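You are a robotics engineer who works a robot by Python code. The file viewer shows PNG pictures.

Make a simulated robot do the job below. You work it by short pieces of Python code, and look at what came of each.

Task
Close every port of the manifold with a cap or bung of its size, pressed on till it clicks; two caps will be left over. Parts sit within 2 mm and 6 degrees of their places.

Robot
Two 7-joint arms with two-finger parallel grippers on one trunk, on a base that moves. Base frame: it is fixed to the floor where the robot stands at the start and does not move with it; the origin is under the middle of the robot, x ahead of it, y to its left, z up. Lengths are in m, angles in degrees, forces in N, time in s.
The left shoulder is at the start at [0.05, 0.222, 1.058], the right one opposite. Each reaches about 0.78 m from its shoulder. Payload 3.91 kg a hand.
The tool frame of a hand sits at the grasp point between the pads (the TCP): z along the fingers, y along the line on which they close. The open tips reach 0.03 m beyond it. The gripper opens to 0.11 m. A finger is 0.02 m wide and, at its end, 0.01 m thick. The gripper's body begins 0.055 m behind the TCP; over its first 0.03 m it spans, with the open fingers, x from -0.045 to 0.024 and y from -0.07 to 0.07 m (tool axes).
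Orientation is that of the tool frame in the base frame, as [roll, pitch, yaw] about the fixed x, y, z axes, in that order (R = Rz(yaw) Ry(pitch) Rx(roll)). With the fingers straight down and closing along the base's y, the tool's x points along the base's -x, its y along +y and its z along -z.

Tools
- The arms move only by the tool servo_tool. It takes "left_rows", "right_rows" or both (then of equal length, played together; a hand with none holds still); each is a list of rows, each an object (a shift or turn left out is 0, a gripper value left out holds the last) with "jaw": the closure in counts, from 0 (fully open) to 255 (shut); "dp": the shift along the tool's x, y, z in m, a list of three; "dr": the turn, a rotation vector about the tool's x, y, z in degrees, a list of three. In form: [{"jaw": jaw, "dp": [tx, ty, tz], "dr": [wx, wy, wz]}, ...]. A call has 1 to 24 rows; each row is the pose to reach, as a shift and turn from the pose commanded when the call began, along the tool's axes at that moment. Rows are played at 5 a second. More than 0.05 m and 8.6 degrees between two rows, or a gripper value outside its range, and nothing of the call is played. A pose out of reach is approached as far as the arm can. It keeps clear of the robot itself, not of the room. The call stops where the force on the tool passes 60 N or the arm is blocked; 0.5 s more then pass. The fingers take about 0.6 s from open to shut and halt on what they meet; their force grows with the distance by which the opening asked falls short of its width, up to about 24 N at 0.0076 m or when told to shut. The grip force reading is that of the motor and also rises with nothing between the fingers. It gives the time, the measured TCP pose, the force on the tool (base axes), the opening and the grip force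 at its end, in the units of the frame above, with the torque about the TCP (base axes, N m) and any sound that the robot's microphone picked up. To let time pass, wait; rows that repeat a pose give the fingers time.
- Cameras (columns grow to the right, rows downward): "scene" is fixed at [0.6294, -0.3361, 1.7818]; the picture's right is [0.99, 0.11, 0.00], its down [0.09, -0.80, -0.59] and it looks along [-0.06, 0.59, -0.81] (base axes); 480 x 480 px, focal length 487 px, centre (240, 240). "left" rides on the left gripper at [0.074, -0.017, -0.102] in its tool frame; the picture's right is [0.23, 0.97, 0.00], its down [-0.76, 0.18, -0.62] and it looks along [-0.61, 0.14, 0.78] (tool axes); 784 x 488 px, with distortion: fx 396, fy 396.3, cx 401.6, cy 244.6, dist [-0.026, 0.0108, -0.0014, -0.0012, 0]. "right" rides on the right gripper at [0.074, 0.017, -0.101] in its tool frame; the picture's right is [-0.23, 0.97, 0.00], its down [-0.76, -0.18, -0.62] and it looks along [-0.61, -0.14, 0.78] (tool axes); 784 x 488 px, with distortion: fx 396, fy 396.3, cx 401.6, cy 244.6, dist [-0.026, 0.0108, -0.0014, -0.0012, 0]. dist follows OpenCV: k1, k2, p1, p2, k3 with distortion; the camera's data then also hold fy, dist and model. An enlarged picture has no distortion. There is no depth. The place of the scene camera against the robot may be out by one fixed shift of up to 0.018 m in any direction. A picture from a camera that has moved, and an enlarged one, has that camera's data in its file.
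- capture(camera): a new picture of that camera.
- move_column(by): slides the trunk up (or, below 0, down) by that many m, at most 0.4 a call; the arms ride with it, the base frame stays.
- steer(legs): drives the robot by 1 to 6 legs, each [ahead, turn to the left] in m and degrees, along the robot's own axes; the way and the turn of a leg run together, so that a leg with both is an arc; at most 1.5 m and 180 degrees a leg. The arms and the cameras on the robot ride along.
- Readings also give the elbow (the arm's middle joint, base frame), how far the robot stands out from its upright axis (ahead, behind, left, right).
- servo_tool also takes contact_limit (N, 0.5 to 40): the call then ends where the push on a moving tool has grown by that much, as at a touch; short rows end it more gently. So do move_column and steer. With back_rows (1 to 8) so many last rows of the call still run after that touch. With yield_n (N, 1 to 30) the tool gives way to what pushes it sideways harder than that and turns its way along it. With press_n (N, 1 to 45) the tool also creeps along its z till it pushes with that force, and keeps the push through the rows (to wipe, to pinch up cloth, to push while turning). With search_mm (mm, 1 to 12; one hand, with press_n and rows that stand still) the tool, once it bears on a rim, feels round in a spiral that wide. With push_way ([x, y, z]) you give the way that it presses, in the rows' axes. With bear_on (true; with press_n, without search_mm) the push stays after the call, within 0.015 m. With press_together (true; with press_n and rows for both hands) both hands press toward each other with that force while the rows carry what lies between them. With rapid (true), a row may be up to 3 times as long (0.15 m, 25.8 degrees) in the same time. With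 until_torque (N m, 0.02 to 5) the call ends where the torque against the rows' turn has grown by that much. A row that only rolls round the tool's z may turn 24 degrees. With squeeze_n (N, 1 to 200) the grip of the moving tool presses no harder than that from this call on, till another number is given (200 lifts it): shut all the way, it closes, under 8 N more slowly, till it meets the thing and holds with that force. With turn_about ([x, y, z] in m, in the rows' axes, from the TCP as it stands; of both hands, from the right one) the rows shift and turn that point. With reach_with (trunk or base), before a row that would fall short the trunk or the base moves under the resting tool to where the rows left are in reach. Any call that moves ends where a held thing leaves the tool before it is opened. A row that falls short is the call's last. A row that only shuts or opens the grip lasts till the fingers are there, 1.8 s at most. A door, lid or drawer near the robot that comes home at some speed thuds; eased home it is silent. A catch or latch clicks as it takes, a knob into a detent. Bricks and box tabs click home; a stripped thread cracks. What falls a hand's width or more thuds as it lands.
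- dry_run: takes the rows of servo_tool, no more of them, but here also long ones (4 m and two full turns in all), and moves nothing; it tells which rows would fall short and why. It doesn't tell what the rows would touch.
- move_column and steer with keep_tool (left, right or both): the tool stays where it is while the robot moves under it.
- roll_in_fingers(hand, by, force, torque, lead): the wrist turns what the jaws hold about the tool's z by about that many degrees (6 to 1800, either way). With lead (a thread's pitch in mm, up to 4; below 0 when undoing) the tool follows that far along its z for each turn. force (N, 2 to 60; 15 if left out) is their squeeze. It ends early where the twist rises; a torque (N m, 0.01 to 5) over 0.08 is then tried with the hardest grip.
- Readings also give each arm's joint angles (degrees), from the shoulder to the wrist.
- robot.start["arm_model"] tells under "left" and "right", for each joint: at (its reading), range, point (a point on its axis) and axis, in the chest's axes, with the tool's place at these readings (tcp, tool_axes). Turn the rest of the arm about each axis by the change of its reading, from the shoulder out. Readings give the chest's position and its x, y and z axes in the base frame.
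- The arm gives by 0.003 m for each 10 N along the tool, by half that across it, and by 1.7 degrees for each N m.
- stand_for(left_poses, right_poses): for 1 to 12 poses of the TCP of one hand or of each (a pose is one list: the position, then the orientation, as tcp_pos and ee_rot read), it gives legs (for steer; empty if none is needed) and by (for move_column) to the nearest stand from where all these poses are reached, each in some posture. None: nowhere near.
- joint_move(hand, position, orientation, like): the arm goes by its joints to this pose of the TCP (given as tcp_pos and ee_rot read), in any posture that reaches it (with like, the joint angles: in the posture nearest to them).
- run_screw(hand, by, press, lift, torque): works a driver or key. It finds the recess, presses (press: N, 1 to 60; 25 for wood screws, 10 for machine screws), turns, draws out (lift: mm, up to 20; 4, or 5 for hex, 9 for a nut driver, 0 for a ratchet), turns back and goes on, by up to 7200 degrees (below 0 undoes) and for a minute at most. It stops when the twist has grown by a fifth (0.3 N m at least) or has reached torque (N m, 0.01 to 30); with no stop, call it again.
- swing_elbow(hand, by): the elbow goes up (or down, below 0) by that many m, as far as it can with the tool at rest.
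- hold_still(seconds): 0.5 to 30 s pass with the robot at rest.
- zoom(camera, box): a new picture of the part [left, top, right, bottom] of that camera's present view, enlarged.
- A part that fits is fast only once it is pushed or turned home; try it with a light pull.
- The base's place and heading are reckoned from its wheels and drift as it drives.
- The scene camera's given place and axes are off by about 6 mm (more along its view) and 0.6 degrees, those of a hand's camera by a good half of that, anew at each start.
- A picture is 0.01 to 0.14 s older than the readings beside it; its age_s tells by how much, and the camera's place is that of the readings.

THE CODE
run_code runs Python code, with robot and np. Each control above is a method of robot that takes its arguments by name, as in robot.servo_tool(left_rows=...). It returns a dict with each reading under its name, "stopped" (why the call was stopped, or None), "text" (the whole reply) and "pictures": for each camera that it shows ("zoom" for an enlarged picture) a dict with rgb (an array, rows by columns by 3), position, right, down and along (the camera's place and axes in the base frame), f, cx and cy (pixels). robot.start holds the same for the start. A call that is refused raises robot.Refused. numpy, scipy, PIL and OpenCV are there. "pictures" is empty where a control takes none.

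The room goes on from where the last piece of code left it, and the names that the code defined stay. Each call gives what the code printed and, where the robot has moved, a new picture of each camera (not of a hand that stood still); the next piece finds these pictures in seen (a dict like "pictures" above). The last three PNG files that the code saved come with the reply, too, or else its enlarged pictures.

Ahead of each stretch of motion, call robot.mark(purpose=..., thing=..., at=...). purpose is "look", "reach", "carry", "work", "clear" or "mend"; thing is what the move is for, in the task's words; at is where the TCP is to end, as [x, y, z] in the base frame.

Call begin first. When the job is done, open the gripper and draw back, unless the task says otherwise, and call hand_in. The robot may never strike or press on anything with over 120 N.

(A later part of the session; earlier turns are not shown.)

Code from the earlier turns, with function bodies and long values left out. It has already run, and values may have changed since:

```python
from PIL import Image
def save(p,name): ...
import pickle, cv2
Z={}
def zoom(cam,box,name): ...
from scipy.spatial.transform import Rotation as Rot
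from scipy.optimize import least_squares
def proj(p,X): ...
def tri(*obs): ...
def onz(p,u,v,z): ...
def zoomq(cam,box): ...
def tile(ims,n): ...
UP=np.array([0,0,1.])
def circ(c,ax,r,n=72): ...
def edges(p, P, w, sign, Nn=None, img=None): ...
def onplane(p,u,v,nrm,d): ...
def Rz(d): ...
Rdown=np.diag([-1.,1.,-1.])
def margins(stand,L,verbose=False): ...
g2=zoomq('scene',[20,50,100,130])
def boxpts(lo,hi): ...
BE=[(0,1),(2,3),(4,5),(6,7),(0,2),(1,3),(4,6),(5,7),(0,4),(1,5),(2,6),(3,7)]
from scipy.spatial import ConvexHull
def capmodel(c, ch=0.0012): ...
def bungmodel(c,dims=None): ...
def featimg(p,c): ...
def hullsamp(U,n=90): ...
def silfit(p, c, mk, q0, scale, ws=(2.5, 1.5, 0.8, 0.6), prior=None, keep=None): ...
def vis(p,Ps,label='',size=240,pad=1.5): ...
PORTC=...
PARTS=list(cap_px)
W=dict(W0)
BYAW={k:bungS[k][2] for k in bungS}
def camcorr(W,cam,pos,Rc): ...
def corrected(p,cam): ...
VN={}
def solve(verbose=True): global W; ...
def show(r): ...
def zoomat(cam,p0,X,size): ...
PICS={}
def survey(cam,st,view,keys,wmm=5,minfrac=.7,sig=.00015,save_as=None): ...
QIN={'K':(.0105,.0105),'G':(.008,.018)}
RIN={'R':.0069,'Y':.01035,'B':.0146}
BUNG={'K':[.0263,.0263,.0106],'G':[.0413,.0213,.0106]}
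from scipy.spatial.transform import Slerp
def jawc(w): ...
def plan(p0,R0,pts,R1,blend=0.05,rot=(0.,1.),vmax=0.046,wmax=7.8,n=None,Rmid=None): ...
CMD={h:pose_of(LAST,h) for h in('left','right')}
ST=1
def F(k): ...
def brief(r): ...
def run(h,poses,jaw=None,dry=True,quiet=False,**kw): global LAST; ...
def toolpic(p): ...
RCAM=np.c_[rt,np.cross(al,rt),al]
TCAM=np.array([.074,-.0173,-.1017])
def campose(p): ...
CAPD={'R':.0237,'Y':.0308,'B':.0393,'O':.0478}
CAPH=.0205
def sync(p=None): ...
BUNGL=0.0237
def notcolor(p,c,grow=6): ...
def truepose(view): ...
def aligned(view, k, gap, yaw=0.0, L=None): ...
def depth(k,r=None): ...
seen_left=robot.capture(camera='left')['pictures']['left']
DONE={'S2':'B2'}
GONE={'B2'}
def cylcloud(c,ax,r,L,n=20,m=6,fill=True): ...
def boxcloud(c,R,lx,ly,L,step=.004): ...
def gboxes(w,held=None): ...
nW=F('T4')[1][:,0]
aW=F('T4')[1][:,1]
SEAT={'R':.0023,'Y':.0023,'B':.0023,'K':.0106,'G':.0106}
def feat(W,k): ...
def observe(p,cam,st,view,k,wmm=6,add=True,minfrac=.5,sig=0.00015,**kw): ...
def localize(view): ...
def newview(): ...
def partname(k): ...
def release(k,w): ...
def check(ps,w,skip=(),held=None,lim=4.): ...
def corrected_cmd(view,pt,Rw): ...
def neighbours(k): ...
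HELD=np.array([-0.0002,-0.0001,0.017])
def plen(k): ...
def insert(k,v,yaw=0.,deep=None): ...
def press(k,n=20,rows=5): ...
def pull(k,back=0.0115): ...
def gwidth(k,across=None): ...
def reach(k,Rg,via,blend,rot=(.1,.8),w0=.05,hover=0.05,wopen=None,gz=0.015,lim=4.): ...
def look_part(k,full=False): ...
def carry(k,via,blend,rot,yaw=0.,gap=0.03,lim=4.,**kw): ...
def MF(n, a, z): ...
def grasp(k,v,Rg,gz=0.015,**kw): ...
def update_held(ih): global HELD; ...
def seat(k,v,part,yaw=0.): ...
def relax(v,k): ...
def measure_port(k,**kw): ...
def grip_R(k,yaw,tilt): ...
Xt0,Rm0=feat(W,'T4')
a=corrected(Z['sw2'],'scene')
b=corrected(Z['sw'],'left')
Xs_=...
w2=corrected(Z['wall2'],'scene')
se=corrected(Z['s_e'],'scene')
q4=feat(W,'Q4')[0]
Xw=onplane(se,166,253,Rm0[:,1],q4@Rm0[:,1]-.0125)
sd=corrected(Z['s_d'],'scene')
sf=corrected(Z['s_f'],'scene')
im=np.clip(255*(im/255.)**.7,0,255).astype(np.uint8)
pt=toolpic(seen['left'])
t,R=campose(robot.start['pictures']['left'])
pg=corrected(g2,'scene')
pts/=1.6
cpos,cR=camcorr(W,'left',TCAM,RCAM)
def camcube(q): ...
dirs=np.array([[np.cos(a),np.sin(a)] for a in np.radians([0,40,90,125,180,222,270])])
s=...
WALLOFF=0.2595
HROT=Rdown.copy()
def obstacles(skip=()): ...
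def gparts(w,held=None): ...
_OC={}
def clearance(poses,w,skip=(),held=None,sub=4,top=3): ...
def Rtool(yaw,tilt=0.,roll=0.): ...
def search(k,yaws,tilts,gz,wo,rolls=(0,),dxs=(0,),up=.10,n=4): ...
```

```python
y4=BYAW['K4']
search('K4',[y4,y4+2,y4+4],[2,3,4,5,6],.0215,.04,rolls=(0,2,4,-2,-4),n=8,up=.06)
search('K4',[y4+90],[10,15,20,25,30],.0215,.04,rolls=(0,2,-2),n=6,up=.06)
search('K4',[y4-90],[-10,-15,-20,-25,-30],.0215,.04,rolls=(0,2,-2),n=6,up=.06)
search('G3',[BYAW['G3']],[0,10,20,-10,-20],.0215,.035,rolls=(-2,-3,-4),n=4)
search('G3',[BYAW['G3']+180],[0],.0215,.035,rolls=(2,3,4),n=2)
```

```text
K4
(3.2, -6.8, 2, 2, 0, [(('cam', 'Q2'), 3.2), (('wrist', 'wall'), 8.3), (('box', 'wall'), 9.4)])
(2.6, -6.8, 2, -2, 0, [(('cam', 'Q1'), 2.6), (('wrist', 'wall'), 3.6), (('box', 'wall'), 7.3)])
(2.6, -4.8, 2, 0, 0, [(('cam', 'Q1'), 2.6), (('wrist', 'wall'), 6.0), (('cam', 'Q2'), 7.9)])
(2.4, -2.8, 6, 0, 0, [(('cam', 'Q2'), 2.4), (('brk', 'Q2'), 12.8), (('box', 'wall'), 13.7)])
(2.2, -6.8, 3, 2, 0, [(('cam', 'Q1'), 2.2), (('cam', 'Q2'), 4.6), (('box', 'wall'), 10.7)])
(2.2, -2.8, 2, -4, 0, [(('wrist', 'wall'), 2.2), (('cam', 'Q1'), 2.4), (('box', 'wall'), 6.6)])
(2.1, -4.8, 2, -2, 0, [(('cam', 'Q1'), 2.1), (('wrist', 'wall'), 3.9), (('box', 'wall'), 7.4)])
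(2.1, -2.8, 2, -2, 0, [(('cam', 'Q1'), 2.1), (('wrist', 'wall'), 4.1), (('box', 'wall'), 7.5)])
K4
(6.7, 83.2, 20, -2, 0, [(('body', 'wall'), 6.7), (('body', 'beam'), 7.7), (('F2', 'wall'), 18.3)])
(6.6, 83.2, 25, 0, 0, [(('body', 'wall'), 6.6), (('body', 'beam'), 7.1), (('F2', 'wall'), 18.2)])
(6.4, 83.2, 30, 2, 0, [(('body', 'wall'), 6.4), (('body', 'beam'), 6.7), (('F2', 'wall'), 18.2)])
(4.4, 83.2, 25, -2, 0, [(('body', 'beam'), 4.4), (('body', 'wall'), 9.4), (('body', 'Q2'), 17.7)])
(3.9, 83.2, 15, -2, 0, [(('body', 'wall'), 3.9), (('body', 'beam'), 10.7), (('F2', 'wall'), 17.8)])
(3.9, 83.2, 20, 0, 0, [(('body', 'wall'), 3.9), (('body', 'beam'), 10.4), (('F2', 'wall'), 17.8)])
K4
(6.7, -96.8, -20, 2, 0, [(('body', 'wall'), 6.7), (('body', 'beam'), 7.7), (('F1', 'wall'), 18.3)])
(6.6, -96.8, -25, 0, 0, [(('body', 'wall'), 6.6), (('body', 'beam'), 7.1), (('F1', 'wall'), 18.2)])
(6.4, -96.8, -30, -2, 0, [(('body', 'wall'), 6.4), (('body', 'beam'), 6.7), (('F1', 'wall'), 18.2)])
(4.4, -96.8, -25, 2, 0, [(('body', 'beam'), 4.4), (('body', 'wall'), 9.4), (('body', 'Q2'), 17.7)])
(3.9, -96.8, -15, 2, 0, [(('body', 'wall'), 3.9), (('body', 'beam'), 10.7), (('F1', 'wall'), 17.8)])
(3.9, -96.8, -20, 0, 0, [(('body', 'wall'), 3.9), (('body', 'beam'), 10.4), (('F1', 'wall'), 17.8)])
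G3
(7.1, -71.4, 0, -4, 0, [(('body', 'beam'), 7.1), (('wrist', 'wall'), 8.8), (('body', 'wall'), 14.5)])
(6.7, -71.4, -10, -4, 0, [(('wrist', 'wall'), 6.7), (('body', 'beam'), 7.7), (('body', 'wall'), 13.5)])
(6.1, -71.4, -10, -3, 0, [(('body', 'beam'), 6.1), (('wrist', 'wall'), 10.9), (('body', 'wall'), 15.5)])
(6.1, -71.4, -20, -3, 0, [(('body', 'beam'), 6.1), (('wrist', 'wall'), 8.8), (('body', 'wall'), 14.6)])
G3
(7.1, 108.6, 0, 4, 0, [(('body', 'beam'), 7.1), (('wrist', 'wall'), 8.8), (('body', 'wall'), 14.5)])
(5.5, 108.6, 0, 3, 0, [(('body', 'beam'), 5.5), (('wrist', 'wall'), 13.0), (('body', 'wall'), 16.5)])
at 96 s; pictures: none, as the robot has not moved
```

```python
HD=W['hd']+W['st1_2']
GR={'K4':(Rtool(BYAW['K4'],1.3),.0215),'K3':(Rtool(BYAW['K3']),.021),'K1':(Rtool(BYAW['K1']),.021),'G3':(Rtool(BYAW['G3'],0,-1),.0215),'G1':(Rtool(BYAW['G1']),.021),'G2':(Rtool(BYAW['G2']),.021),
 'R3':(Rtool(-5,12),.016),'R2':(Rtool(15.7,8),.015),'Y5':(Rtool(15.7,7),.015),'B3':(Rtool(15.7),.015),'B4':(Rtool(-55),.015),'Y1':(Rtool(25),.015),'Y2':(Rtool(20),.015)}
L2={}
for k,(R,gz) in GR.items():
    g=F(k)[0]-R[:,2]*gz; L2[k]=(g,R); L2[k+'h']=(g+[0,0,.18 if k in('K4','G3','R3') else .07],R)
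for k,R in [('Q6',Rtool(HD)),('Q1',Rtool(HD)),('Q7',Rtool(HD-90)),('Q2',Rtool(HD-90)),('T1',Rtool(HD)),('T7',Rtool(HD,7)),('T2',Rtool(HD-60)),('T6',Rtool(HD,12))]:
    L2[k]=(F(k)[0]+[0,0,.02],R); L2[k+'h']=(F(k)[0]+[0,0,.08],R)
res=[]
for x in (.26,.275,.29,.305,.32):
  for hdg in (0,-4,-8):
    for zc in (1.10,1.13,1.16,1.19):
        y=(x-.055)*np.radians(hdg)/2
        m=margins((x,y,hdg,zc),L2); res.append((round(float(min(m.values())),1),min(m,key=m.get),x,round(y,3),hdg,zc,'gap %.3f'%(F('T4')[0]@nW-.139-x*nW[0]-y*nW[1])))
res.sort(reverse=True); print(*res[:16],sep='\n')
margins((0.29,0,0,1.16),L2,True);
```

```text
(3.8, 'K3h', 0.305, np.float64(0.0), 0, 1.13, 'gap 0.225')
(3.6, 'K3', 0.305, np.float64(0.0), 0, 1.1, 'gap 0.225')
(3.5, 'K3h', 0.305, np.float64(0.0), 0, 1.16, 'gap 0.225')
(3.0, 'K3h', 0.305, np.float64(-0.009), -4, 1.13, 'gap 0.227')
(2.8, 'K3', 0.305, np.float64(-0.009), -4, 1.1, 'gap 0.227')
(1.5, 'K3h', 0.32, np.float64(0.0), 0, 1.19, 'gap 0.210')
(1.3, 'K3h', 0.32, np.float64(0.0), 0, 1.13, 'gap 0.210')
(1.1, 'K3', 0.32, np.float64(0.0), 0, 1.1, 'gap 0.210')
(1.0, 'K3h', 0.32, np.float64(0.0), 0, 1.16, 'gap 0.210')
(0.8, 'K3h', 0.32, np.float64(-0.019), -8, 1.13, 'gap 0.215')
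(0.7, 'K3h', 0.32, np.float64(-0.009), -4, 1.13, 'gap 0.213')
(0.6, 'K3', 0.32, np.float64(-0.019), -8, 1.1, 'gap 0.215')
(0.5, 'K3', 0.32, np.float64(-0.009), -4, 1.1, 'gap 0.213')
(0.4, 'K3h', 0.32, np.float64(-0.009), -4, 1.16, 'gap 0.213')
(-50.0, 'Y2', 0.32, np.float64(-0.009), -4, 1.19, 'gap 0.213')
(-50.0, 'Y2', 0.32, np.float64(-0.019), -8, 1.19, 'gap 0.215')
K4 ('d 0.483 m 39', [89.0, 44.0, -102.0, 77.0, 92.0, -76.0, 26.0], [0.57, 0.41, 1.15], 'span', [(-140, 132)])
K4h ('d 0.489 m 27', [118.0, 41.0, -116.0, 75.0, 111.0, -88.0, 22.0], [0.55, 0.4, 1.26], 'span', [(-144, 132), (108, 124)])
K3 ('d 0.259 m 8', [124.0, -8.0, 138.0, 136.0, -88.0, -38.0, -101.0], [0.59, 0.19, 1.31], 'span', [(-156, 88), (88, 164)])
K3h ('d 0.248 m 6', [149.0, -1.0, 141.0, 138.0, -130.0, -27.0, -70.0], [0.51, 0.23, 1.41], 'span', [(-168, 84), (68, 152)])
K1 ('d 0.496 m 44', [66.0, 103.0, -90.0, 72.0, 103.0, -70.0, 22.0], [0.3, 0.52, 1.18], 'span', [(-164, 164), (-164, 164)])
K1h ('d 0.491 m 43', [111.0, 35.0, 103.0, 74.0, -114.0, -72.0, -49.0], [0.56, 0.41, 1.24], 'span', [(-164, 164), (-164, 164)])
G3 ('d 0.483 m 40', [92.0, 35.0, -107.0, 77.0, 96.0, -75.0, -30.0], [0.6, 0.38, 1.16], 'span', [(40, 136)])
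G3h ('d 0.488 m 28', [118.0, 32.0, -116.0, 75.0, 116.0, -87.0, -34.0], [0.58, 0.37, 1.27], 'span', [(72, 140)])
G1 ('d 0.477 m 38', [88.0, 64.0, -102.0, 79.0, 92.0, -77.0, 11.0], [0.49, 0.48, 1.15], 'span', [(-148, 124), (132, 156)])
G1h ('d 0.471 m 32', [104.0, 64.0, -111.0, 81.0, 97.0, -83.0, 11.0], [0.48, 0.48, 1.19], 'span', [(-152, 119), (112, 152)])
G2 ('d 0.314 m 21', [2.0, 75.0, -10.0, 123.0, 73.0, -92.0, 17.0], [0.36, 0.51, 1.08], 'span', [(-148, 100), (104, 156)])
G2h ('d 0.305 m 19', [19.0, 84.0, -17.0, 125.0, 87.0, -95.0, 20.0], [0.37, 0.52, 1.13], 'span', [(-152, 92), (92, 152)])
R3 ('d 0.453 m 48', [82.0, 58.0, -95.0, 87.0, 81.0, -67.0, 26.0], [0.51, 0.46, 1.13], 'span', [(-140, 128), (136, 144)])
R3h ('d 0.455 m 34', [118.0, 56.0, -113.0, 86.0, 101.0, -81.0, 23.0], [0.5, 0.46, 1.24], 'span', [(-148, 119), (100, 140)])
R2 ('d 0.502 m 47', [79.0, 77.0, -93.0, 70.0, 91.0, -68.0, 10.0], [0.43, 0.51, 1.14], 'span', [(-156, 119), (124, 164)])
R2h ('d 0.495 m 38', [100.0, 78.0, -106.0, 73.0, 92.0, -77.0, 10.0], [0.42, 0.51, 1.17], 'span', [(-168, 108), (104, 160)])
Y5 ('d 0.487 m 46', [83.0, 72.0, -98.0, 76.0, 89.0, -69.0, 20.0], [0.45, 0.5, 1.14], 'span', [(-152, 119), (124, 164)])
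Y5h ('d 0.480 m 37', [98.0, 74.0, -104.0, 78.0, 91.0, -78.0, 20.0], [0.44, 0.5, 1.17], 'span', [(-160, 112), (108, 164)])
B3 ('d 0.443 m 40', [82.0, 82.0, -97.0, 90.0, 89.0, -75.0, 23.0], [0.4, 0.51, 1.15], 'span', [(-160, 108), (112, 168)])
B3h ('d 0.435 m 38', [-27.0, 109.0, 8.0, 92.0, 107.0, -70.0, 21.0], [0.4, 0.5, 1.24], 'span', [(-164, 100), (96, 164)])
B4 ('d 0.391 m 40', [89.0, 76.0, -105.0, 104.0, 86.0, -75.0, -25.0], [0.43, 0.51, 1.15], 'span', [(-148, 112), (112, 156)])
B4h ('d 0.382 m 31', [105.0, 77.0, -110.0, 107.0, 92.0, -84.0, -26.0], [0.42, 0.51, 1.18], 'span', [(-152, 108), (100, 152)])
Y1 ('d 0.540 m 39', [62.0, 86.0, -78.0, 54.0, 98.0, -76.0, -8.0], [0.38, 0.52, 1.14], 'span', [(-164, 112), (-164, 164)])
Y1h ('d 0.534 m 42', [-21.0, 105.0, -10.0, 57.0, 120.0, -73.0, -11.0], [0.38, 0.51, 1.22], 'span', [(-164, 92), (-164, 164)])
Y2 unreach
Y2h unreach
Q6 ('d 0.513 m 27', [102.0, 4.0, -100.0, 66.0, 104.0, -86.0, 76.0], [0.63, 0.22, 1.22], 'span', [(56, 156)])
Q6h ('d 0.522 m 25', [111.0, 2.0, -104.0, 63.0, 115.0, -89.0, 73.0], [0.62, 0.22, 1.26], 'span', [(68, 160)])
Q1 ('d 0.374 m 29', [116.0, 62.0, -114.0, 109.0, 101.0, -86.0, 60.0], [0.48, 0.48, 1.22], 'span', [(68, 119), (100, 140)])
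Q1h ('d 0.386 m 24', [131.0, 58.0, -123.0, 106.0, 111.0, -88.0, 57.0], [0.48, 0.47, 1.27], 'span', [(76, 116), (96, 140)])
Q7 ('d 0.559 m 12', [95.0, -11.0, -89.0, 44.0, 94.0, -93.0, -19.0], [0.63, 0.15, 1.19], 'span', [(36, 152)])
Q7h ('d 0.567 m 10', [102.0, -13.0, -89.0, 38.0, 99.0, -98.0, -22.0], [0.62, 0.13, 1.22], 'span', [(52, 152)])
Q2 ('d 0.385 m 32', [114.0, 51.0, -113.0, 106.0, 104.0, -83.0, -23.0], [0.53, 0.44, 1.24], 'span', [(68, 128), (108, 132)])
Q2h ('d 0.396 m 29', [126.0, 48.0, -118.0, 103.0, 113.0, -86.0, -26.0], [0.52, 0.43, 1.28], 'span', [(76, 128), (100, 132)])
T1 ('d 0.273 m 12', [69.0, 71.0, -61.0, 132.0, 91.0, -101.0, 76.0], [0.45, 0.5, 1.13], 'span', [(68, 108), (100, 144)])
T1h ('d 0.285 m 14', [109.0, 72.0, -92.0, 130.0, 105.0, -98.0, 75.0], [0.45, 0.5, 1.2], 'span', [(72, 108), (92, 140)])
T7 ('d 0.485 m 17', [93.0, -6.0, -90.0, 77.0, 86.0, -92.0, 98.0], [0.63, 0.17, 1.18], 'span', [(59, 156)])
T7h ('d 0.491 m 17', [104.0, -6.0, -91.0, 74.0, 97.0, -92.0, 96.0], [0.63, 0.17, 1.23], 'span', [(68, 160)])
T2 ('d 0.288 m 15', [84.0, 58.0, -78.0, 129.0, 92.0, -97.0, 26.0], [0.51, 0.46, 1.15], 'span', [(68, 124), (104, 136)])
T2h ('d 0.299 m 17', [108.0, 58.0, -92.0, 127.0, 106.0, -95.0, 25.0], [0.51, 0.46, 1.21], 'span', [(72, 128), (100, 136)])
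T6 ('d 0.422 m 28', [102.0, 5.0, -99.0, 96.0, 90.0, -84.0, 106.0], [0.63, 0.23, 1.22], 'span', [(68, 172)])
T6h ('d 0.429 m 28', [110.0, 5.0, -97.0, 94.0, 98.0, -87.0, 103.0], [0.62, 0.23, 1.26], 'span', [(76, 176)])
at 96 s; pictures: none, as the robot has not moved
```

```python
def reach(k,Rg,via,blend,rot=(.1,.8),w0=.05,hover=0.05,wopen=None,gz=0.015,lim=4.,**kw):
    X,_=F(k); g=X-Rg[:,2]*gz; wo=wopen or gwidth(k)+0.018
    ps=plan(*CMD['left'],list(via)+[g+[0,0,hover]],Rg,blend=blend,rot=rot,**kw)
    check(ps,[w0]*4+[wo]*(len(ps)-3),lim=lim)
    robot.mark(purpose='reach',thing=partname(k),at=g.round(4).tolist())
    r=run('left',ps,jaw=[None]*3+[jawc(wo)]*(len(ps)-3),quiet=True); t,R=sync()
    print('hover off',((t-ps[-1][0])*1000).round(1),'q',r['left_joint angles'],r['stopped'],r.get('heard'))
p0_,R0_=CMD['left']; Rg=Rtool(BYAW['K2'])
reach('K2',Rg,[p0_-R0_[:,2]*0.07,MF(-.125,.12,.035),F('K2')[0]+[0,0,.115]-aW*.02],[.04,.06,.05],rot=(.1,.85),w0=.053,gz=.021,wopen=.042)
v=look_part('K2',full=True)
# shape of the bung from close by
p=PICS[(v,'K2')]; pc=corrected(p,'left'); d=VN[v]; Xk=F('K2')[0]
inf=observe(p,'left',1,v,'K2',wmm=2,add=False); Xk=inf['X']+(inf['X']-pc['position'])/np.linalg.norm(inf['X']-pc['position'])*(-inf['depth'])
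q,i2=silfit(pc,'K',lambda q:bungmodel('K',q[3:6])@Rz(q[2]).T+[q[0],q[1],Xk[2]],[Xk[0],Xk[1],BYAW['K2']]+BUNG['K'],[.001,.001,1,.001,.001,.001],ws=(1.,.7,.5),prior=[1,1,100,.002,.002,.001]); print(q,i2['frac'])
Image.fromarray(vis(pc,[i2['P']],size=600)).save('k2.png')
```

```text
15 rows; clear [(('f1', 'S6'), 5.8), (('F1', 'S6'), 7.2), (('f2', 'S6'), 7.8)]
hover off [-0.2  0.9 -2. ] q [69.4, 65.1, -69.5, 100.2, 82.1, -92.5, 89.8] None None
K2 [0.9, 0.6, -0.8] f0.79 y0.1 | K3 [1.4, 0.2, 0.3] f0.40 y0.7 | G2 [2.6, 0.2, -2.4] f0.88 y-0.1 | 
left17 shift [ 0.5 -0.9  0.3] [-0.02 -0.03 -0.03] res {'K2': [0.01, -0.01], 'G2': [-0.02, 0.0]}
part in tool [0.     0.0012 0.0692]
[ 0.4914  0.3416 56.4848  0.0266  0.0264  0.0111] 0.8555555555555555
at 99 s; pictures: scene, left, fit0.png, k2.png
```

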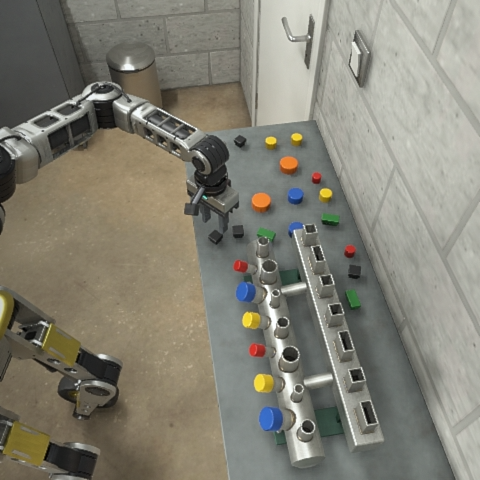

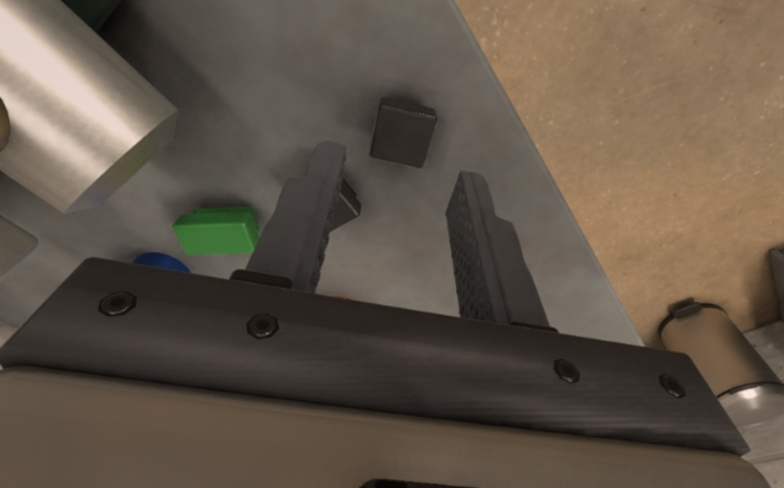

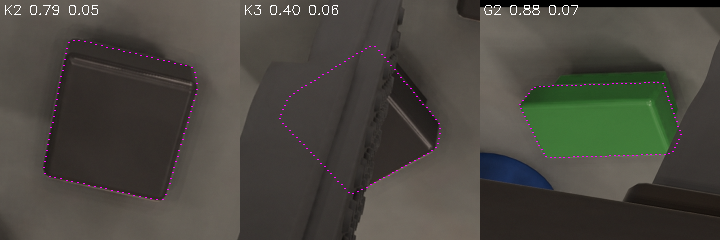

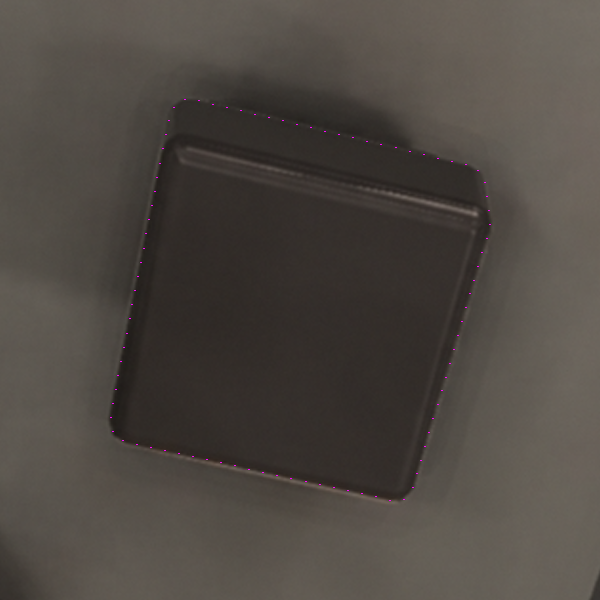

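```python
BUNG={'K':[.0265,.0265,.011],'G':[.0415,.0215,.011]}; SEAT['K']=SEAT['G']=.011; BUNGL=0.0237
def inhand2(c,zsig=.0007,tsig=.01):
    # pose of the held part, starting from HELD, HROT
    pn=seen_left; u,v=proj(toolpic(pn),HELD+[0,0,.008])[0]; p=zoomq('left',[u-135,v-84,u+135,v+84]); pc=toolpic(p)
    M=bungmodel(c) if c in 'KG' else capmodel(c)
    mk=lambda q:M@(Rot.from_rotvec(q[3:],degrees=True).as_matrix()@HROT).T+HELD+q[:3]
    dv=proj(pc,HELD+[0,.005,0])[0]-proj(pc,HELD)[0]; dv/=np.linalg.norm(dv)
    keep=(lambda P,Nn:np.abs(Nn@dv)<.6) if c=='K' else None
    q0=np.zeros(6); U=proj(pc,mk(q0)); i,j,fr,Nn=hullsamp(U); P=U[i]*(1-fr)[:,None]+U[j]*fr[:,None]; m=np.abs(Nn@dv)<.6
    best=max(np.arange(-.004,.0041,.0002),key=lambda dx:np.sqrt(np.clip(edges(pc,(P+proj(pc,HELD+[dx,0,0])-proj(pc,HELD))[m],2,-1,Nn[m],featimg(pc,c))[2],0,None)).sum()); q0[0]=best
    q,inf=silfit(pc,c,mk,q0,[.001]*3+[1]*3,ws=(.9,.7,.5),prior=[.01,.00003 if c=='K' else .0005,zsig/6,tsig,tsig,.01 if c in CAPD else .3],keep=keep)
    inf.update(Xz=HELD+q[:3],X=HELD+q[:3],R=Rot.from_rotvec(q[3:],degrees=True).as_matrix()@HROT,q=q,yaw=q[5],p=p)
    if c=='K': inf['frac']=inf['good'].sum()/m.sum()
    inf['im']=vis(pc,[inf['P']],'%s %.2f %.2f'%(c,inf['frac'],inf['rms']),size=480); return inf
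def grasp(k,v,Rg,gz=0.015,wopen=None,lim=3.,off=(0,0),guard=None):
    global HELD,HROT
    X,Rp=F(k); g=X-Rg@np.array([off[0],off[1],gz]); tt,Rt=truepose(v); wo=wopen or gwidth(k)+0.018
    c=clearance([(tt,Rt),(g+[0,0,.025],Rg),(g,Rg)],wo,skip=[k],sub=8); print('descent',c)
    if c[0][1]<lim: raise RuntimeError('too close')
    p1,R1=corrected_cmd(v,g,Rg)
    ps=plan(*CMD['left'],[p1+[0,0,0.028],p1],R1,blend=0.012,vmax=0.025,rot=(0,.5))
    if guard:
        r=run('left',ps,contact_limit=guard,quiet=True)
        if r['stopped']: brief(r); raise RuntimeError('touched')
        r=run('left',[ps[-1]],jaw=255,quiet=True,dry=False)
    else: r=run('left',ps+[ps[-1]],jaw=[None]*len(ps)+[255],quiet=True)
    t,R=sync(); CMD['left']=(g,Rg); GONE.add(k)
    print('grip: off',((t-g)*1000).round(1),'width',r['left_gripper_width'],'grip',r['left_finger_force'],'force',r['left_wrist_force'],r['stopped'],r.get('heard'))
    HELD=np.array([off[0],0,gz]); yw=np.degrees(np.arctan2(Rg[1,1],Rg[0,1]))-90
    if k[0] in 'KG': yw=BYAW[k]+W[f'st{ST}_2']+90*round((yw-BYAW[k])/90)*(k[0]=='K')
    HROT=Rg.T@Rz(yw)
    ih=inhand2(k[0]); print('held',ih['Xz'],'f%.2f'%ih['frac'],ih['q'][3:].round(2)); Image.fromarray(ih['im']).save('ih.png')
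    if ih['frac']<.55 or np.abs(ih['Xz']-HELD).max()>.004: raise RuntimeError('bad grip')
    HELD=ih['Xz'].copy(); return ih
def port_pose(k,gap,yaw=0.,length=None):
    Xp,Rp=F(k); R=Rp@Rz(yaw)@HROT.T
    return Xp+Rp[:,2]*(plen(k)+gap)-R@HELD,R
ih=grasp('K2',v,Rg,gz=.0208,wopen=.042)
```

```text
descent [(('f2', 'K3'), 18.5), (('F2', 'K3'), 18.7), (('F1', 'bench'), 32.3)]
grip: off [-0.7 -0.5  1.7] width 0.0259 grip 24.4 force [-0.1, 0.1, 0.4] None None
held [0.0015 0.     0.0213] f0.98 [ 0.    0.   -0.07]
at 101 s; pictures: scene, left, ih.png
```

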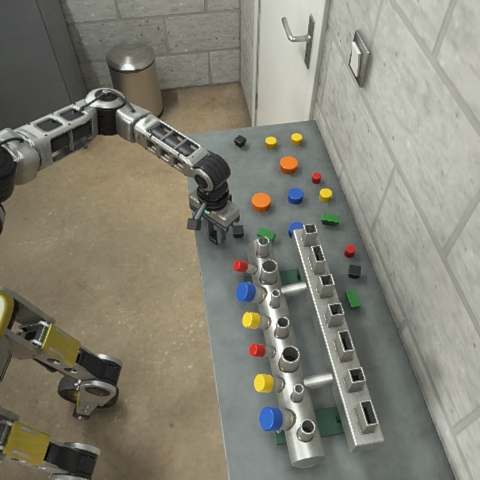

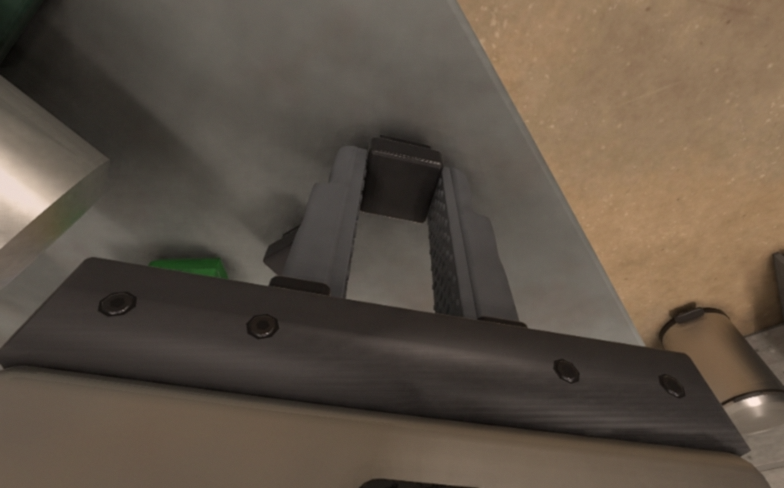

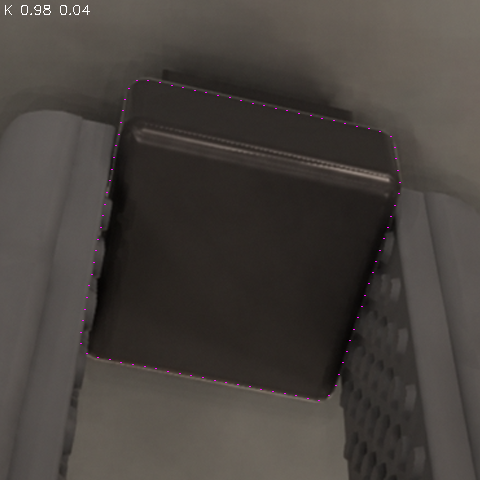

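```python
DRV=0.225
ph,Ri=port_pose('Q6',0.04); pq=ph-[DRV,0,0]; p0_,R0_=CMD['left']
ps=plan(p0_,R0_,[p0_+[0.01,-0.02,.17],pq],Ri,blend=.12,rot=(.15,1.))
check(ps,.026,held='K'); print(clearance([(pq,Ri),(ph,Ri)],.026,held='K',sub=20))
robot.mark(purpose='carry',thing='square bung',at=port_pose('Q6',-0.013)[0].round(4).tolist())
r=run('left',ps,quiet=True); print(r['left_joint angles'],r['left_gripper_width'])
t0_,R0s=sync()
r=robot.steer(legs=[[DRV,0]]); LAST=r; show(r)
t,R=sync(); print(t-t0_); CMD['left']=(t,R)
```

```text
13 rows; clear [(('F2', 'K3'), 18.8), (('f2', 'K3'), 19.8), (('part', 'K3'), 23.2)]
[(('part', 'Q6'), 40.0), (('f2', 'Q6'), 55.0), (('f1', 'Q6'), 55.0)]
[97.7, 0.9, -80.3, 57.3, 91.0, -102.7, 72.8] 0.0259
clock: 106.0
left_tcp_pos: [0.7945, -0.0166, 1.0772]
left_ee_rot: [179.7, -0.1, -164.3]
left_wrist_force: [0.7, 0.6, -0.2]
left_torque: [0.01, -0.01, -0.05]
left_gripper_width: 0.0259
left_finger_force: 23.7
left_joint angles: [97.7, 0.7, -80.2, 56.8, 91.1, -102.8, 72.5]
left_elbow: [0.6244, 0.2057, 1.2024]
right_tcp_pos: [0.5564, -0.3707, 1.0904]
right_ee_rot: [180.0, 0.0, 180.0]
right_wrist_force: [-0.4, 0.3, -0.4]
right_torque: [0.02, 0.0, 0.01]
right_gripper_width: 0.11
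right_finger_force: 0.1
right_joint angles: [129.9, 92.3, -101.9, 127.4, 106.7, -112.8, 38.7]
right_elbow: [0.3382, -0.5207, 1.1647]
trunk travel left (down, up): [-0.404, 0.079]
robot x, y, heading: [0.2819, 0.0031, 0.1]
stands out: [0.562, 0.293, 0.293, 0.582]
chest position: [0.2796, 0.0, 1.1616]
chest axes: [[1.0, -0.0001, -0.0002], [0.0001, 1.0, 0.0], [0.0002, 0.0, 1.0]]
[ 0.2261 -0.001   0.0007]
at 106 s; pictures: scene, right, left
```

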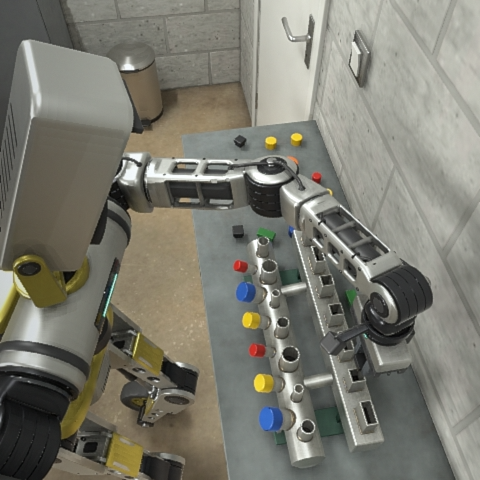

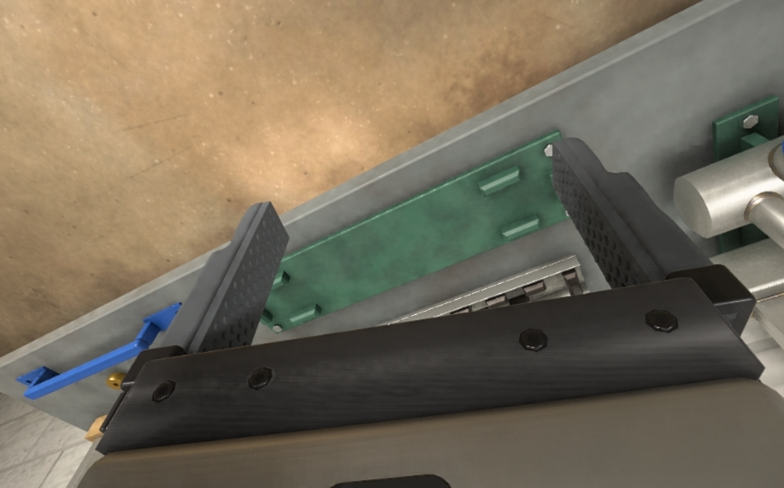

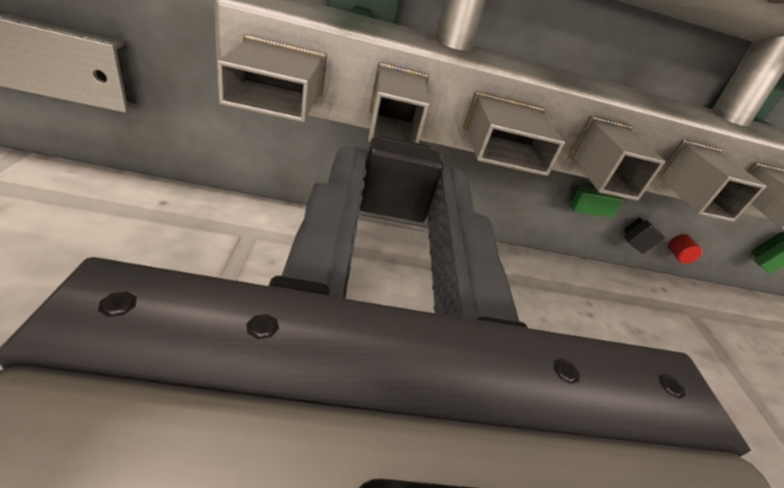

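```python
ST=2
for i in range(3): W[f'st2_{i}']=W[f'st1_{i}']
def measure_port(k,full=False,extra=(),wmm=5,tsig=.01):
    global seen_left
    v=newview(); c=PORTC[k]
    ims=survey('left',ST,v,neighbours(k)+list(extra),wmm=wmm,minfrac=.7,sig=.00012)
    seen_left=robot.capture(camera='left')['pictures']['left']
    p=zoomat('left',seen_left,F(k)[0],0.07); PICS[(v,k)]=p
    ih=inhand2(c,tsig=tsig); print('held',ih['Xz'],'f%.2f'%ih['frac'],ih['q'][3:].round(2))
    pt=toolpic(p); M=(bungmodel(c) if c in 'KG' else capmodel(c))@ih['R'].T+ih['Xz']
    m=np.zeros(p['rgb'].shape[:2],np.uint8); w=LAST['left_gripper_width']/2
    bodies=[M,boxpts((-.011,w,-.03),(.011,w+.012,.031)),boxpts((-.011,-w-.012,-.03),(.011,-w,.031))]
    if c in 'KG': bodies.append(boxpts((-QIN[c][1],-QIN[c][0],-.0237),(QIN[c][1],QIN[c][0],0))@ih['R'].T+ih['Xz'])
    for B in bodies:
        U=proj(pt,B); cv2.fillConvexPoly(m,U[ConvexHull(U).vertices].round().astype(np.int32),1)
    m=cv2.dilate(m,np.ones((17,17),np.uint8))
    mask=lambda P:m[np.clip(P[:,1].astype(int),0,m.shape[0]-1),np.clip(P[:,0].astype(int),0,m.shape[1]-1)]==0
    inf=observe(p,'left',ST,v,k,wmm=wmm-1,minfrac=.25,sig=.0003 if c in CAPD else .00015,mask=mask); print(k,'direct',inf['d'].round(1),'f%.2f'%inf['frac'])
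    if full: solve(False)
    localize(v); tt,Rt=truepose(v); Xp,Rp=F(k); print('port in tool',Rt.T@(Xp-tt),Rt.T@Rp[:,2],'off axis',((Xp-tt-Rt@ih['Xz'])@Rp*1000).round(1))
    Image.fromarray(tile([cv2.resize(ih['im'],(240,240),interpolation=cv2.INTER_AREA),inf['im']]+ims,5)).save('fit.png')
    return v,ih
v,ih=measure_port('Q6',full=True,extra=['Q3','G3','K4','R3'],wmm=8); print([W[f'st2_{i}'] for i in range(3)])
```

```text
Q4 [-3.2, 1.5, 0.0] f1.00 s-0.001 | Q5 [-2.7, 1.5, 0.0] f1.00 s-0.004 | Q7 [-2.0, 1.3, 0.1] f1.00 s-0.002 | Q3 [-3.8, 1.5, -0.0] f1.00 s-0.002 | G3 [-2.9, 1.2, 1.1] f0.78 y-0.5 | K4 [-2.6, 1.1, 1.9] f0.94 y0.3 | R3 [-4.8, 1.0, -0.4] f0.99  | 
held [0.0015 0.     0.0213] f0.98 [ 0.  0. -0.]
Q6 direct [-2.2  1.4 -0. ] f0.68
left18 shift [-0.1  0.   0.2] [ 0.06 -0.03  0.  ] res {'Q4': [0.02, -0.03], 'Q5': [0.01, -0.04], 'Q7': [0.03, 0.03], 'Q3': [0.0, 0.0], 'G3': [-0.02, -0.02], 'K4': [-0.04, -0.0], 'R3': [0.04, 0.05], 'Q6': [-0.06, 0.02]}
port in tool [ 0.0011 -0.0012  0.0836] [ 0.002   0.0062 -1.    ] off axis [  0.3  -0.8 -62.4]
[np.float64(0.0034359329571981454), np.float64(-0.0008922911760420725), np.float64(-0.11637433055892368)]
at 106 s; pictures: fit.png
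```

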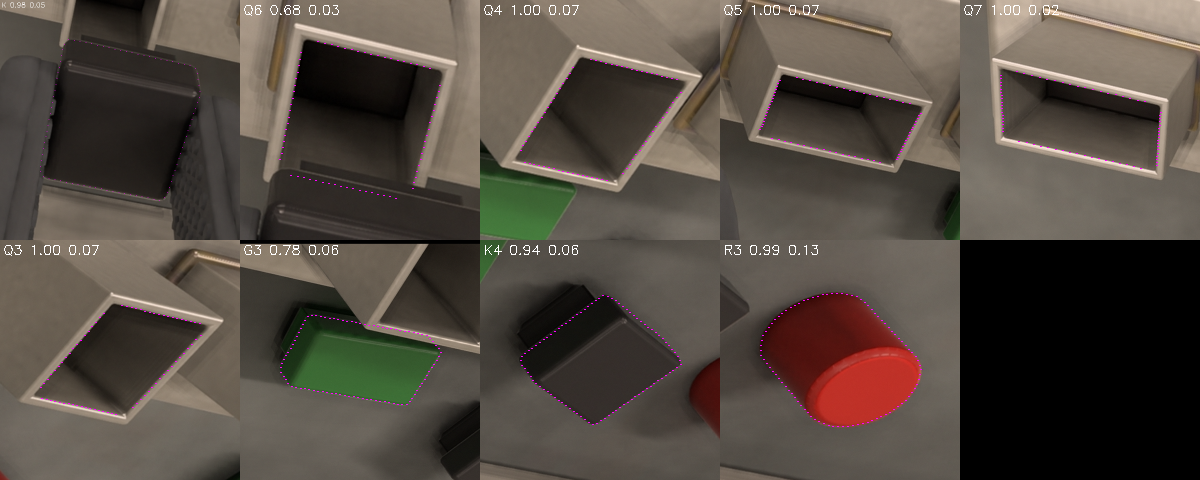

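```python
def depth(k,r=None):
    t,R=sync(); Xp,Rp=F(k)
    return ((Xp-(t+R@(HELD-HROT[:,2]*plen(k))))@Rp*1000).round(1)
def axf(f): return (np.array(f)@CMD['left'][1]@HROT*[1,1,-1]).round(1)   # last: + pull, - push
def insert(k,v,yaw=0.,deep=None,lim=None):
    cap=PORTC[k] in CAPD; deep=deep or (0.019 if cap else 0.013)
    robot.mark(purpose='work',thing=partname(PORTC[k]),at=port_pose(k,-deep,yaw)[0].round(4).tolist())
    pa,Ra=aligned(v,k,0.012,yaw); pb,Rb=aligned(v,k,-deep,yaw); p0_,R0_=CMD['left']
    S=Slerp([0,1],Rot.from_matrix([R0_,Ra]))
    ps=[(p0_+(pa-p0_)*f,S(f).as_matrix()) for f in (1/3,2/3,1)]+[(pa+(pb-pa)*f,Rb) for f in np.linspace(0,1,7)[1:]]
    r=run('left',ps,contact_limit=lim or (7 if cap else 4),quiet=True); d=depth(k); f=axf(r['left_wrist_force'])
    print('slid on: depth',d,'force',f,'stop',(r['stopped'] or '')[:20],'heard',r.get('heard'))
    return d,f,r
def press(k,n=20,rows=5,**kw):
    r=run('left',[CMD['left']]*rows,press_n=n,push_way=(-HROT[:,2]).round(4).tolist(),dry=False,quiet=True,**kw); d=depth(k); f=axf(r['left_wrist_force'])
    print('pressed: depth',d,'force',f,'stop',r['stopped'],'heard',r.get('heard')); return d,f,r
def pull(k,back=0.0115):
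    pa,Ra=CMD['left']; ax=Ra@HROT[:,2]; q=(pa+ax*back,Ra); r=run('left',[(pa+ax*back*.6,Ra),q,q,q],dry=False,quiet=True); d=depth(k); f=axf(r['left_wrist_force'])
    print('pulled: depth',d,'force',f,'stop',r['stopped'],'heard',r.get('heard')); return d,f,r
update_held(ih); d,f,r=insert('Q6',v)
```

```text
slid on: depth [ 2.3 -0.2 10. ] force [-0.1  0.5 -1.5] stop stopped in row 9 (le heard None
at 109 s; pictures: scene, left
```

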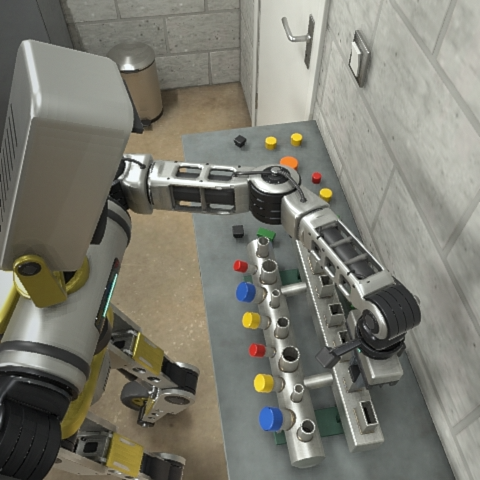

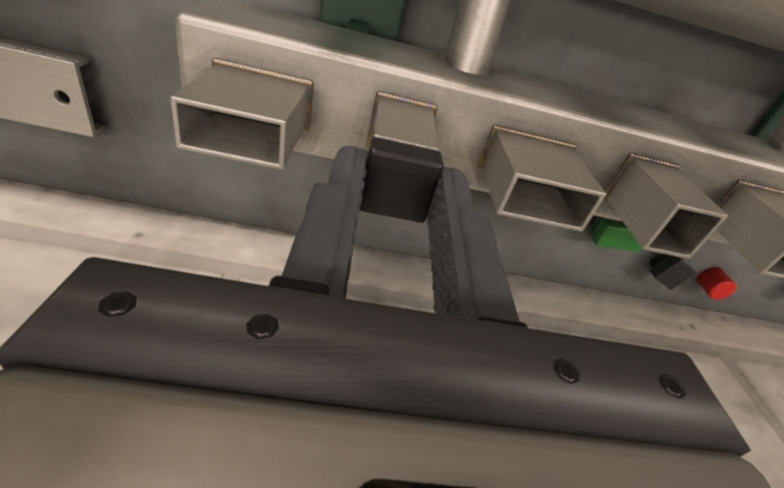

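```python
d,f,r=press('Q6')
if 'snap' in str(r.get('heard')): d2,f,r=pull('Q6',0.011)
seen_left=robot.capture(camera='left')['pictures']['left']; ih=inhand2('K'); print(ih['Xz'],HELD)
v=newview(); survey('left',ST,v,['Q5','Q7','Q4'],wmm=5,minfrac=.7,sig=.00012); localize(v); tt,Rt=truepose(v); Xp,Rp=F('Q6'); print('top over rim',((tt+Rt@ih['Xz']-Xp)@Rp*1000).round(1))
Image.fromarray(ih['im']).save('ih.png')
```

```text
pressed: depth [ 1.7 -0.9 12. ] force [  1.7   1.2 -20.1] stop None heard snap
pulled: depth [ 2.   0.  11.5] force [ 0.1 -1.6  0.2] stop None heard None
[0.0015 0.     0.0213] [0.0015 0.     0.0213]
Q5 [0.7, -1.5, 0.0] f1.00 s0.004 | Q7 [0.4, -1.5, 0.0] f1.00 s0.005 | Q4 [0.8, -1.5, -0.0] f1.00 s0.005 | 
left19 shift [1.3 0.1 0.6] [ 0.02 -0.03 -0.03] res {'Q5': [-0.02, -0.02], 'Q7': [0.0, 0.01], 'Q4': [0.0, 0.04]}
top over rim [-0.5 -0.1 12.8]
at 111 s; pictures: scene, ih.png
```

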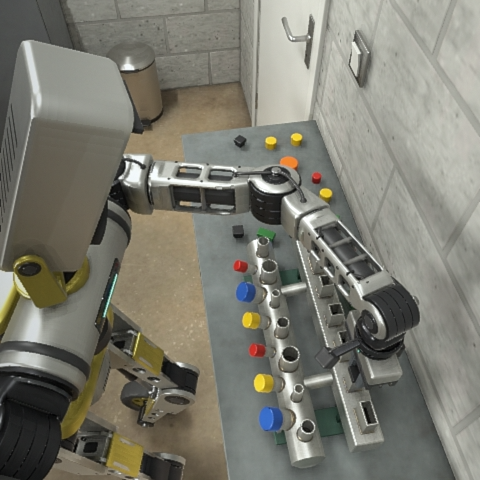

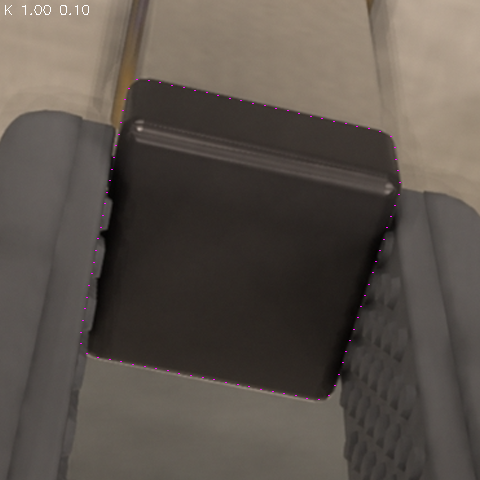

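```python
d2,f,r=pull('Q6',0.003); brief(r)
seen_left=robot.capture(camera='left')['pictures']['left']; ih=inhand2('K',zsig=.003); print(ih['Xz'],HELD)
v=newview(); survey('left',ST,v,['Q5','Q7','Q4'],wmm=5,minfrac=.7,sig=.00012); localize(v); tt,Rt=truepose(v); Xp,Rp=F('Q6'); print('top over rim',((tt+Rt@ih['Xz']-Xp)@Rp*1000).round(1))
ps_=zoomq('scene',[317,335,397,415]); save(ps_,'sc.png')
```

```text
pulled: depth [ 2.   0.  11.5] force [-2.6  0.1  6. ] stop None heard None
clock: 112.0 ; tcp_pos: [0.7947, -0.0185, 1.0268] ; ee_rot: [-179.7, -0.2, -164.5] ; wrist_force: [-2.5, -0.6, -6.0] ; mean force: [-3.06, -1.12, -5.72] ; torque: [-0.08, -0.13, 0.06] ; gripper_width: 0.0259 ; finger_force: 23.4 ; joint angles: [92.0, 2.3, -81.2, 60.7, 87.6, -98.6, 74.0] ; left joints allow a turn about the tool's z of: [240.0, -100.0] ; chest position: [0.2799, 0.0002, 1.1613] 
[0.0015 0.     0.0213] [0.0015 0.     0.0213]
Q5 [0.7, -1.5, 0.0] f1.00 s0.004 | Q7 [0.3, -1.5, 0.0] f1.00 s0.005 | Q4 [0.8, -1.5, -0.0] f1.00 s0.005 | 
left20 shift [1.3 0.2 0.6] [ 0.03 -0.03 -0.03] res {'Q5': [-0.02, -0.02], 'Q7': [0.01, 0.01], 'Q4': [0.01, 0.04]}
top over rim [-0.5 -0.1 12.8]
at 112 s; pictures: scene, sc.png
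```

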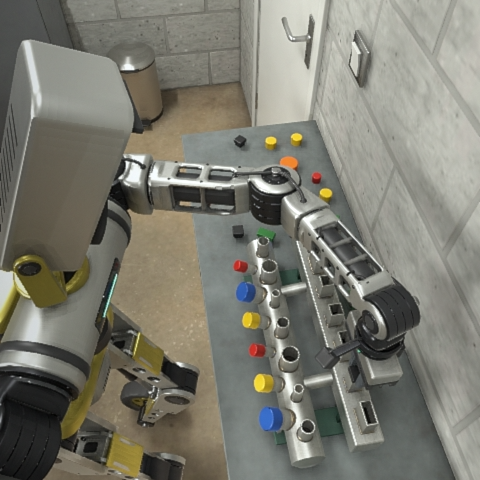

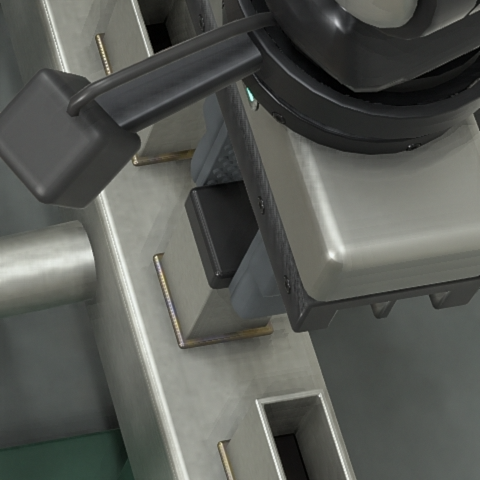

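```python
DONE['Q6']='K2'; PULLB=0.0135
def RP(k,yawadd=0.,tilt=0.,roll=0.): return Rtool(BYAW[k]+W[f'st{ST}_2']+yawadd,tilt,roll)
def reach(k,Rg,via,blend,rot=(.1,.8),w0=.05,hover=0.05,wopen=None,gz=0.015,lim=4.,side=np.zeros(3),**kw):
    X,_=F(k); g=X-Rg[:,2]*gz; wo=wopen or gwidth(k)+0.018
    ps=plan(*CMD['left'],list(via)+[g+[0,0,hover]+side],Rg,blend=blend,rot=rot,**kw)
    print('far part',clearance(ps[2:],max(w0,wo)))
    check(ps,[w0]*4+[wo]*(len(ps)-3),lim=lim)
    robot.mark(purpose='reach',thing=partname(k),at=g.round(4).tolist())
    r=run('left',ps,jaw=[None]*3+[jawc(wo)]*(len(ps)-3),quiet=True); t,R=sync()
    print('hover off',((t-ps[-1][0])*1000).round(1),'q',r['left_joint angles'],r['stopped'],r.get('heard'))
release('Q6',0.040)
nW,aW=F('T4')[1][:,0],F('T4')[1][:,1]
p0_,R0_=CMD['left']; Rg=RP('K4',0,1.3); g=F('K4')[0]+[0,0,.0215]
reach('K4',Rg,[p0_+[0,0,.05],MF(.182,.14,.095)],[.035,.07],rot=(.15,.75),w0=.040,gz=.0215,wopen=.042,hover=.055,side=-nW*.014)
ps_=zoomq('scene',[317,335,397,415]); inf=observe(ps_,'scene',0,'scene0','cQ6',wmm=3,add=False); print('cQ6',inf['d'],inf['frac'],inf['yaw']); Image.fromarray(np.hstack([ps_['rgb'].astype(np.uint8),vis(corrected(ps_,'scene'),[inf['P']],size=480)])).save('sc.png')
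v=look_part('K4')
```

```text
released, width 0.0399 force [0.5, 0.1, -0.2]
far part [(('wrist', 'wall'), 18.1), (('box', 'wall'), 21.7), (('body', 'wall'), 26.2)]
11 rows; clear [(('f2', 'Q6'), 6.5), (('f1', 'Q6'), 6.9), (('F2', 'Q6'), 12.5)]
hover off [-0.8  0.2  4.2] q [81.8, 44.8, -80.6, 79.5, 82.7, -91.4, 27.1] None None
cQ6 [-1.3883 -2.0168 -6.2319] 0.9444444444444444 0.06696992146621031
R3 [0.1, -1.0, -1.1] f0.93  | K4 [-0.1, -1.0, -0.5] f0.99 y0.3 | G1 [0.0, -1.1, -0.8] f0.83 y0.1 | G3 [1.5, -0.0, -4.1] f0.88 y0.2 | 
left21 shift [1.1 0.1 0.1] [-0.   -0.03 -0.03] res {'R3': [-0.11, 0.04], 'K4': [0.17, -0.12], 'G1': [0.01, 0.03], 'G3': [-0.05, 0.06]}
part in tool [-0.0111  0.0044  0.0812]
at 116 s; pictures: scene, left, sc.png, fit0.png
```

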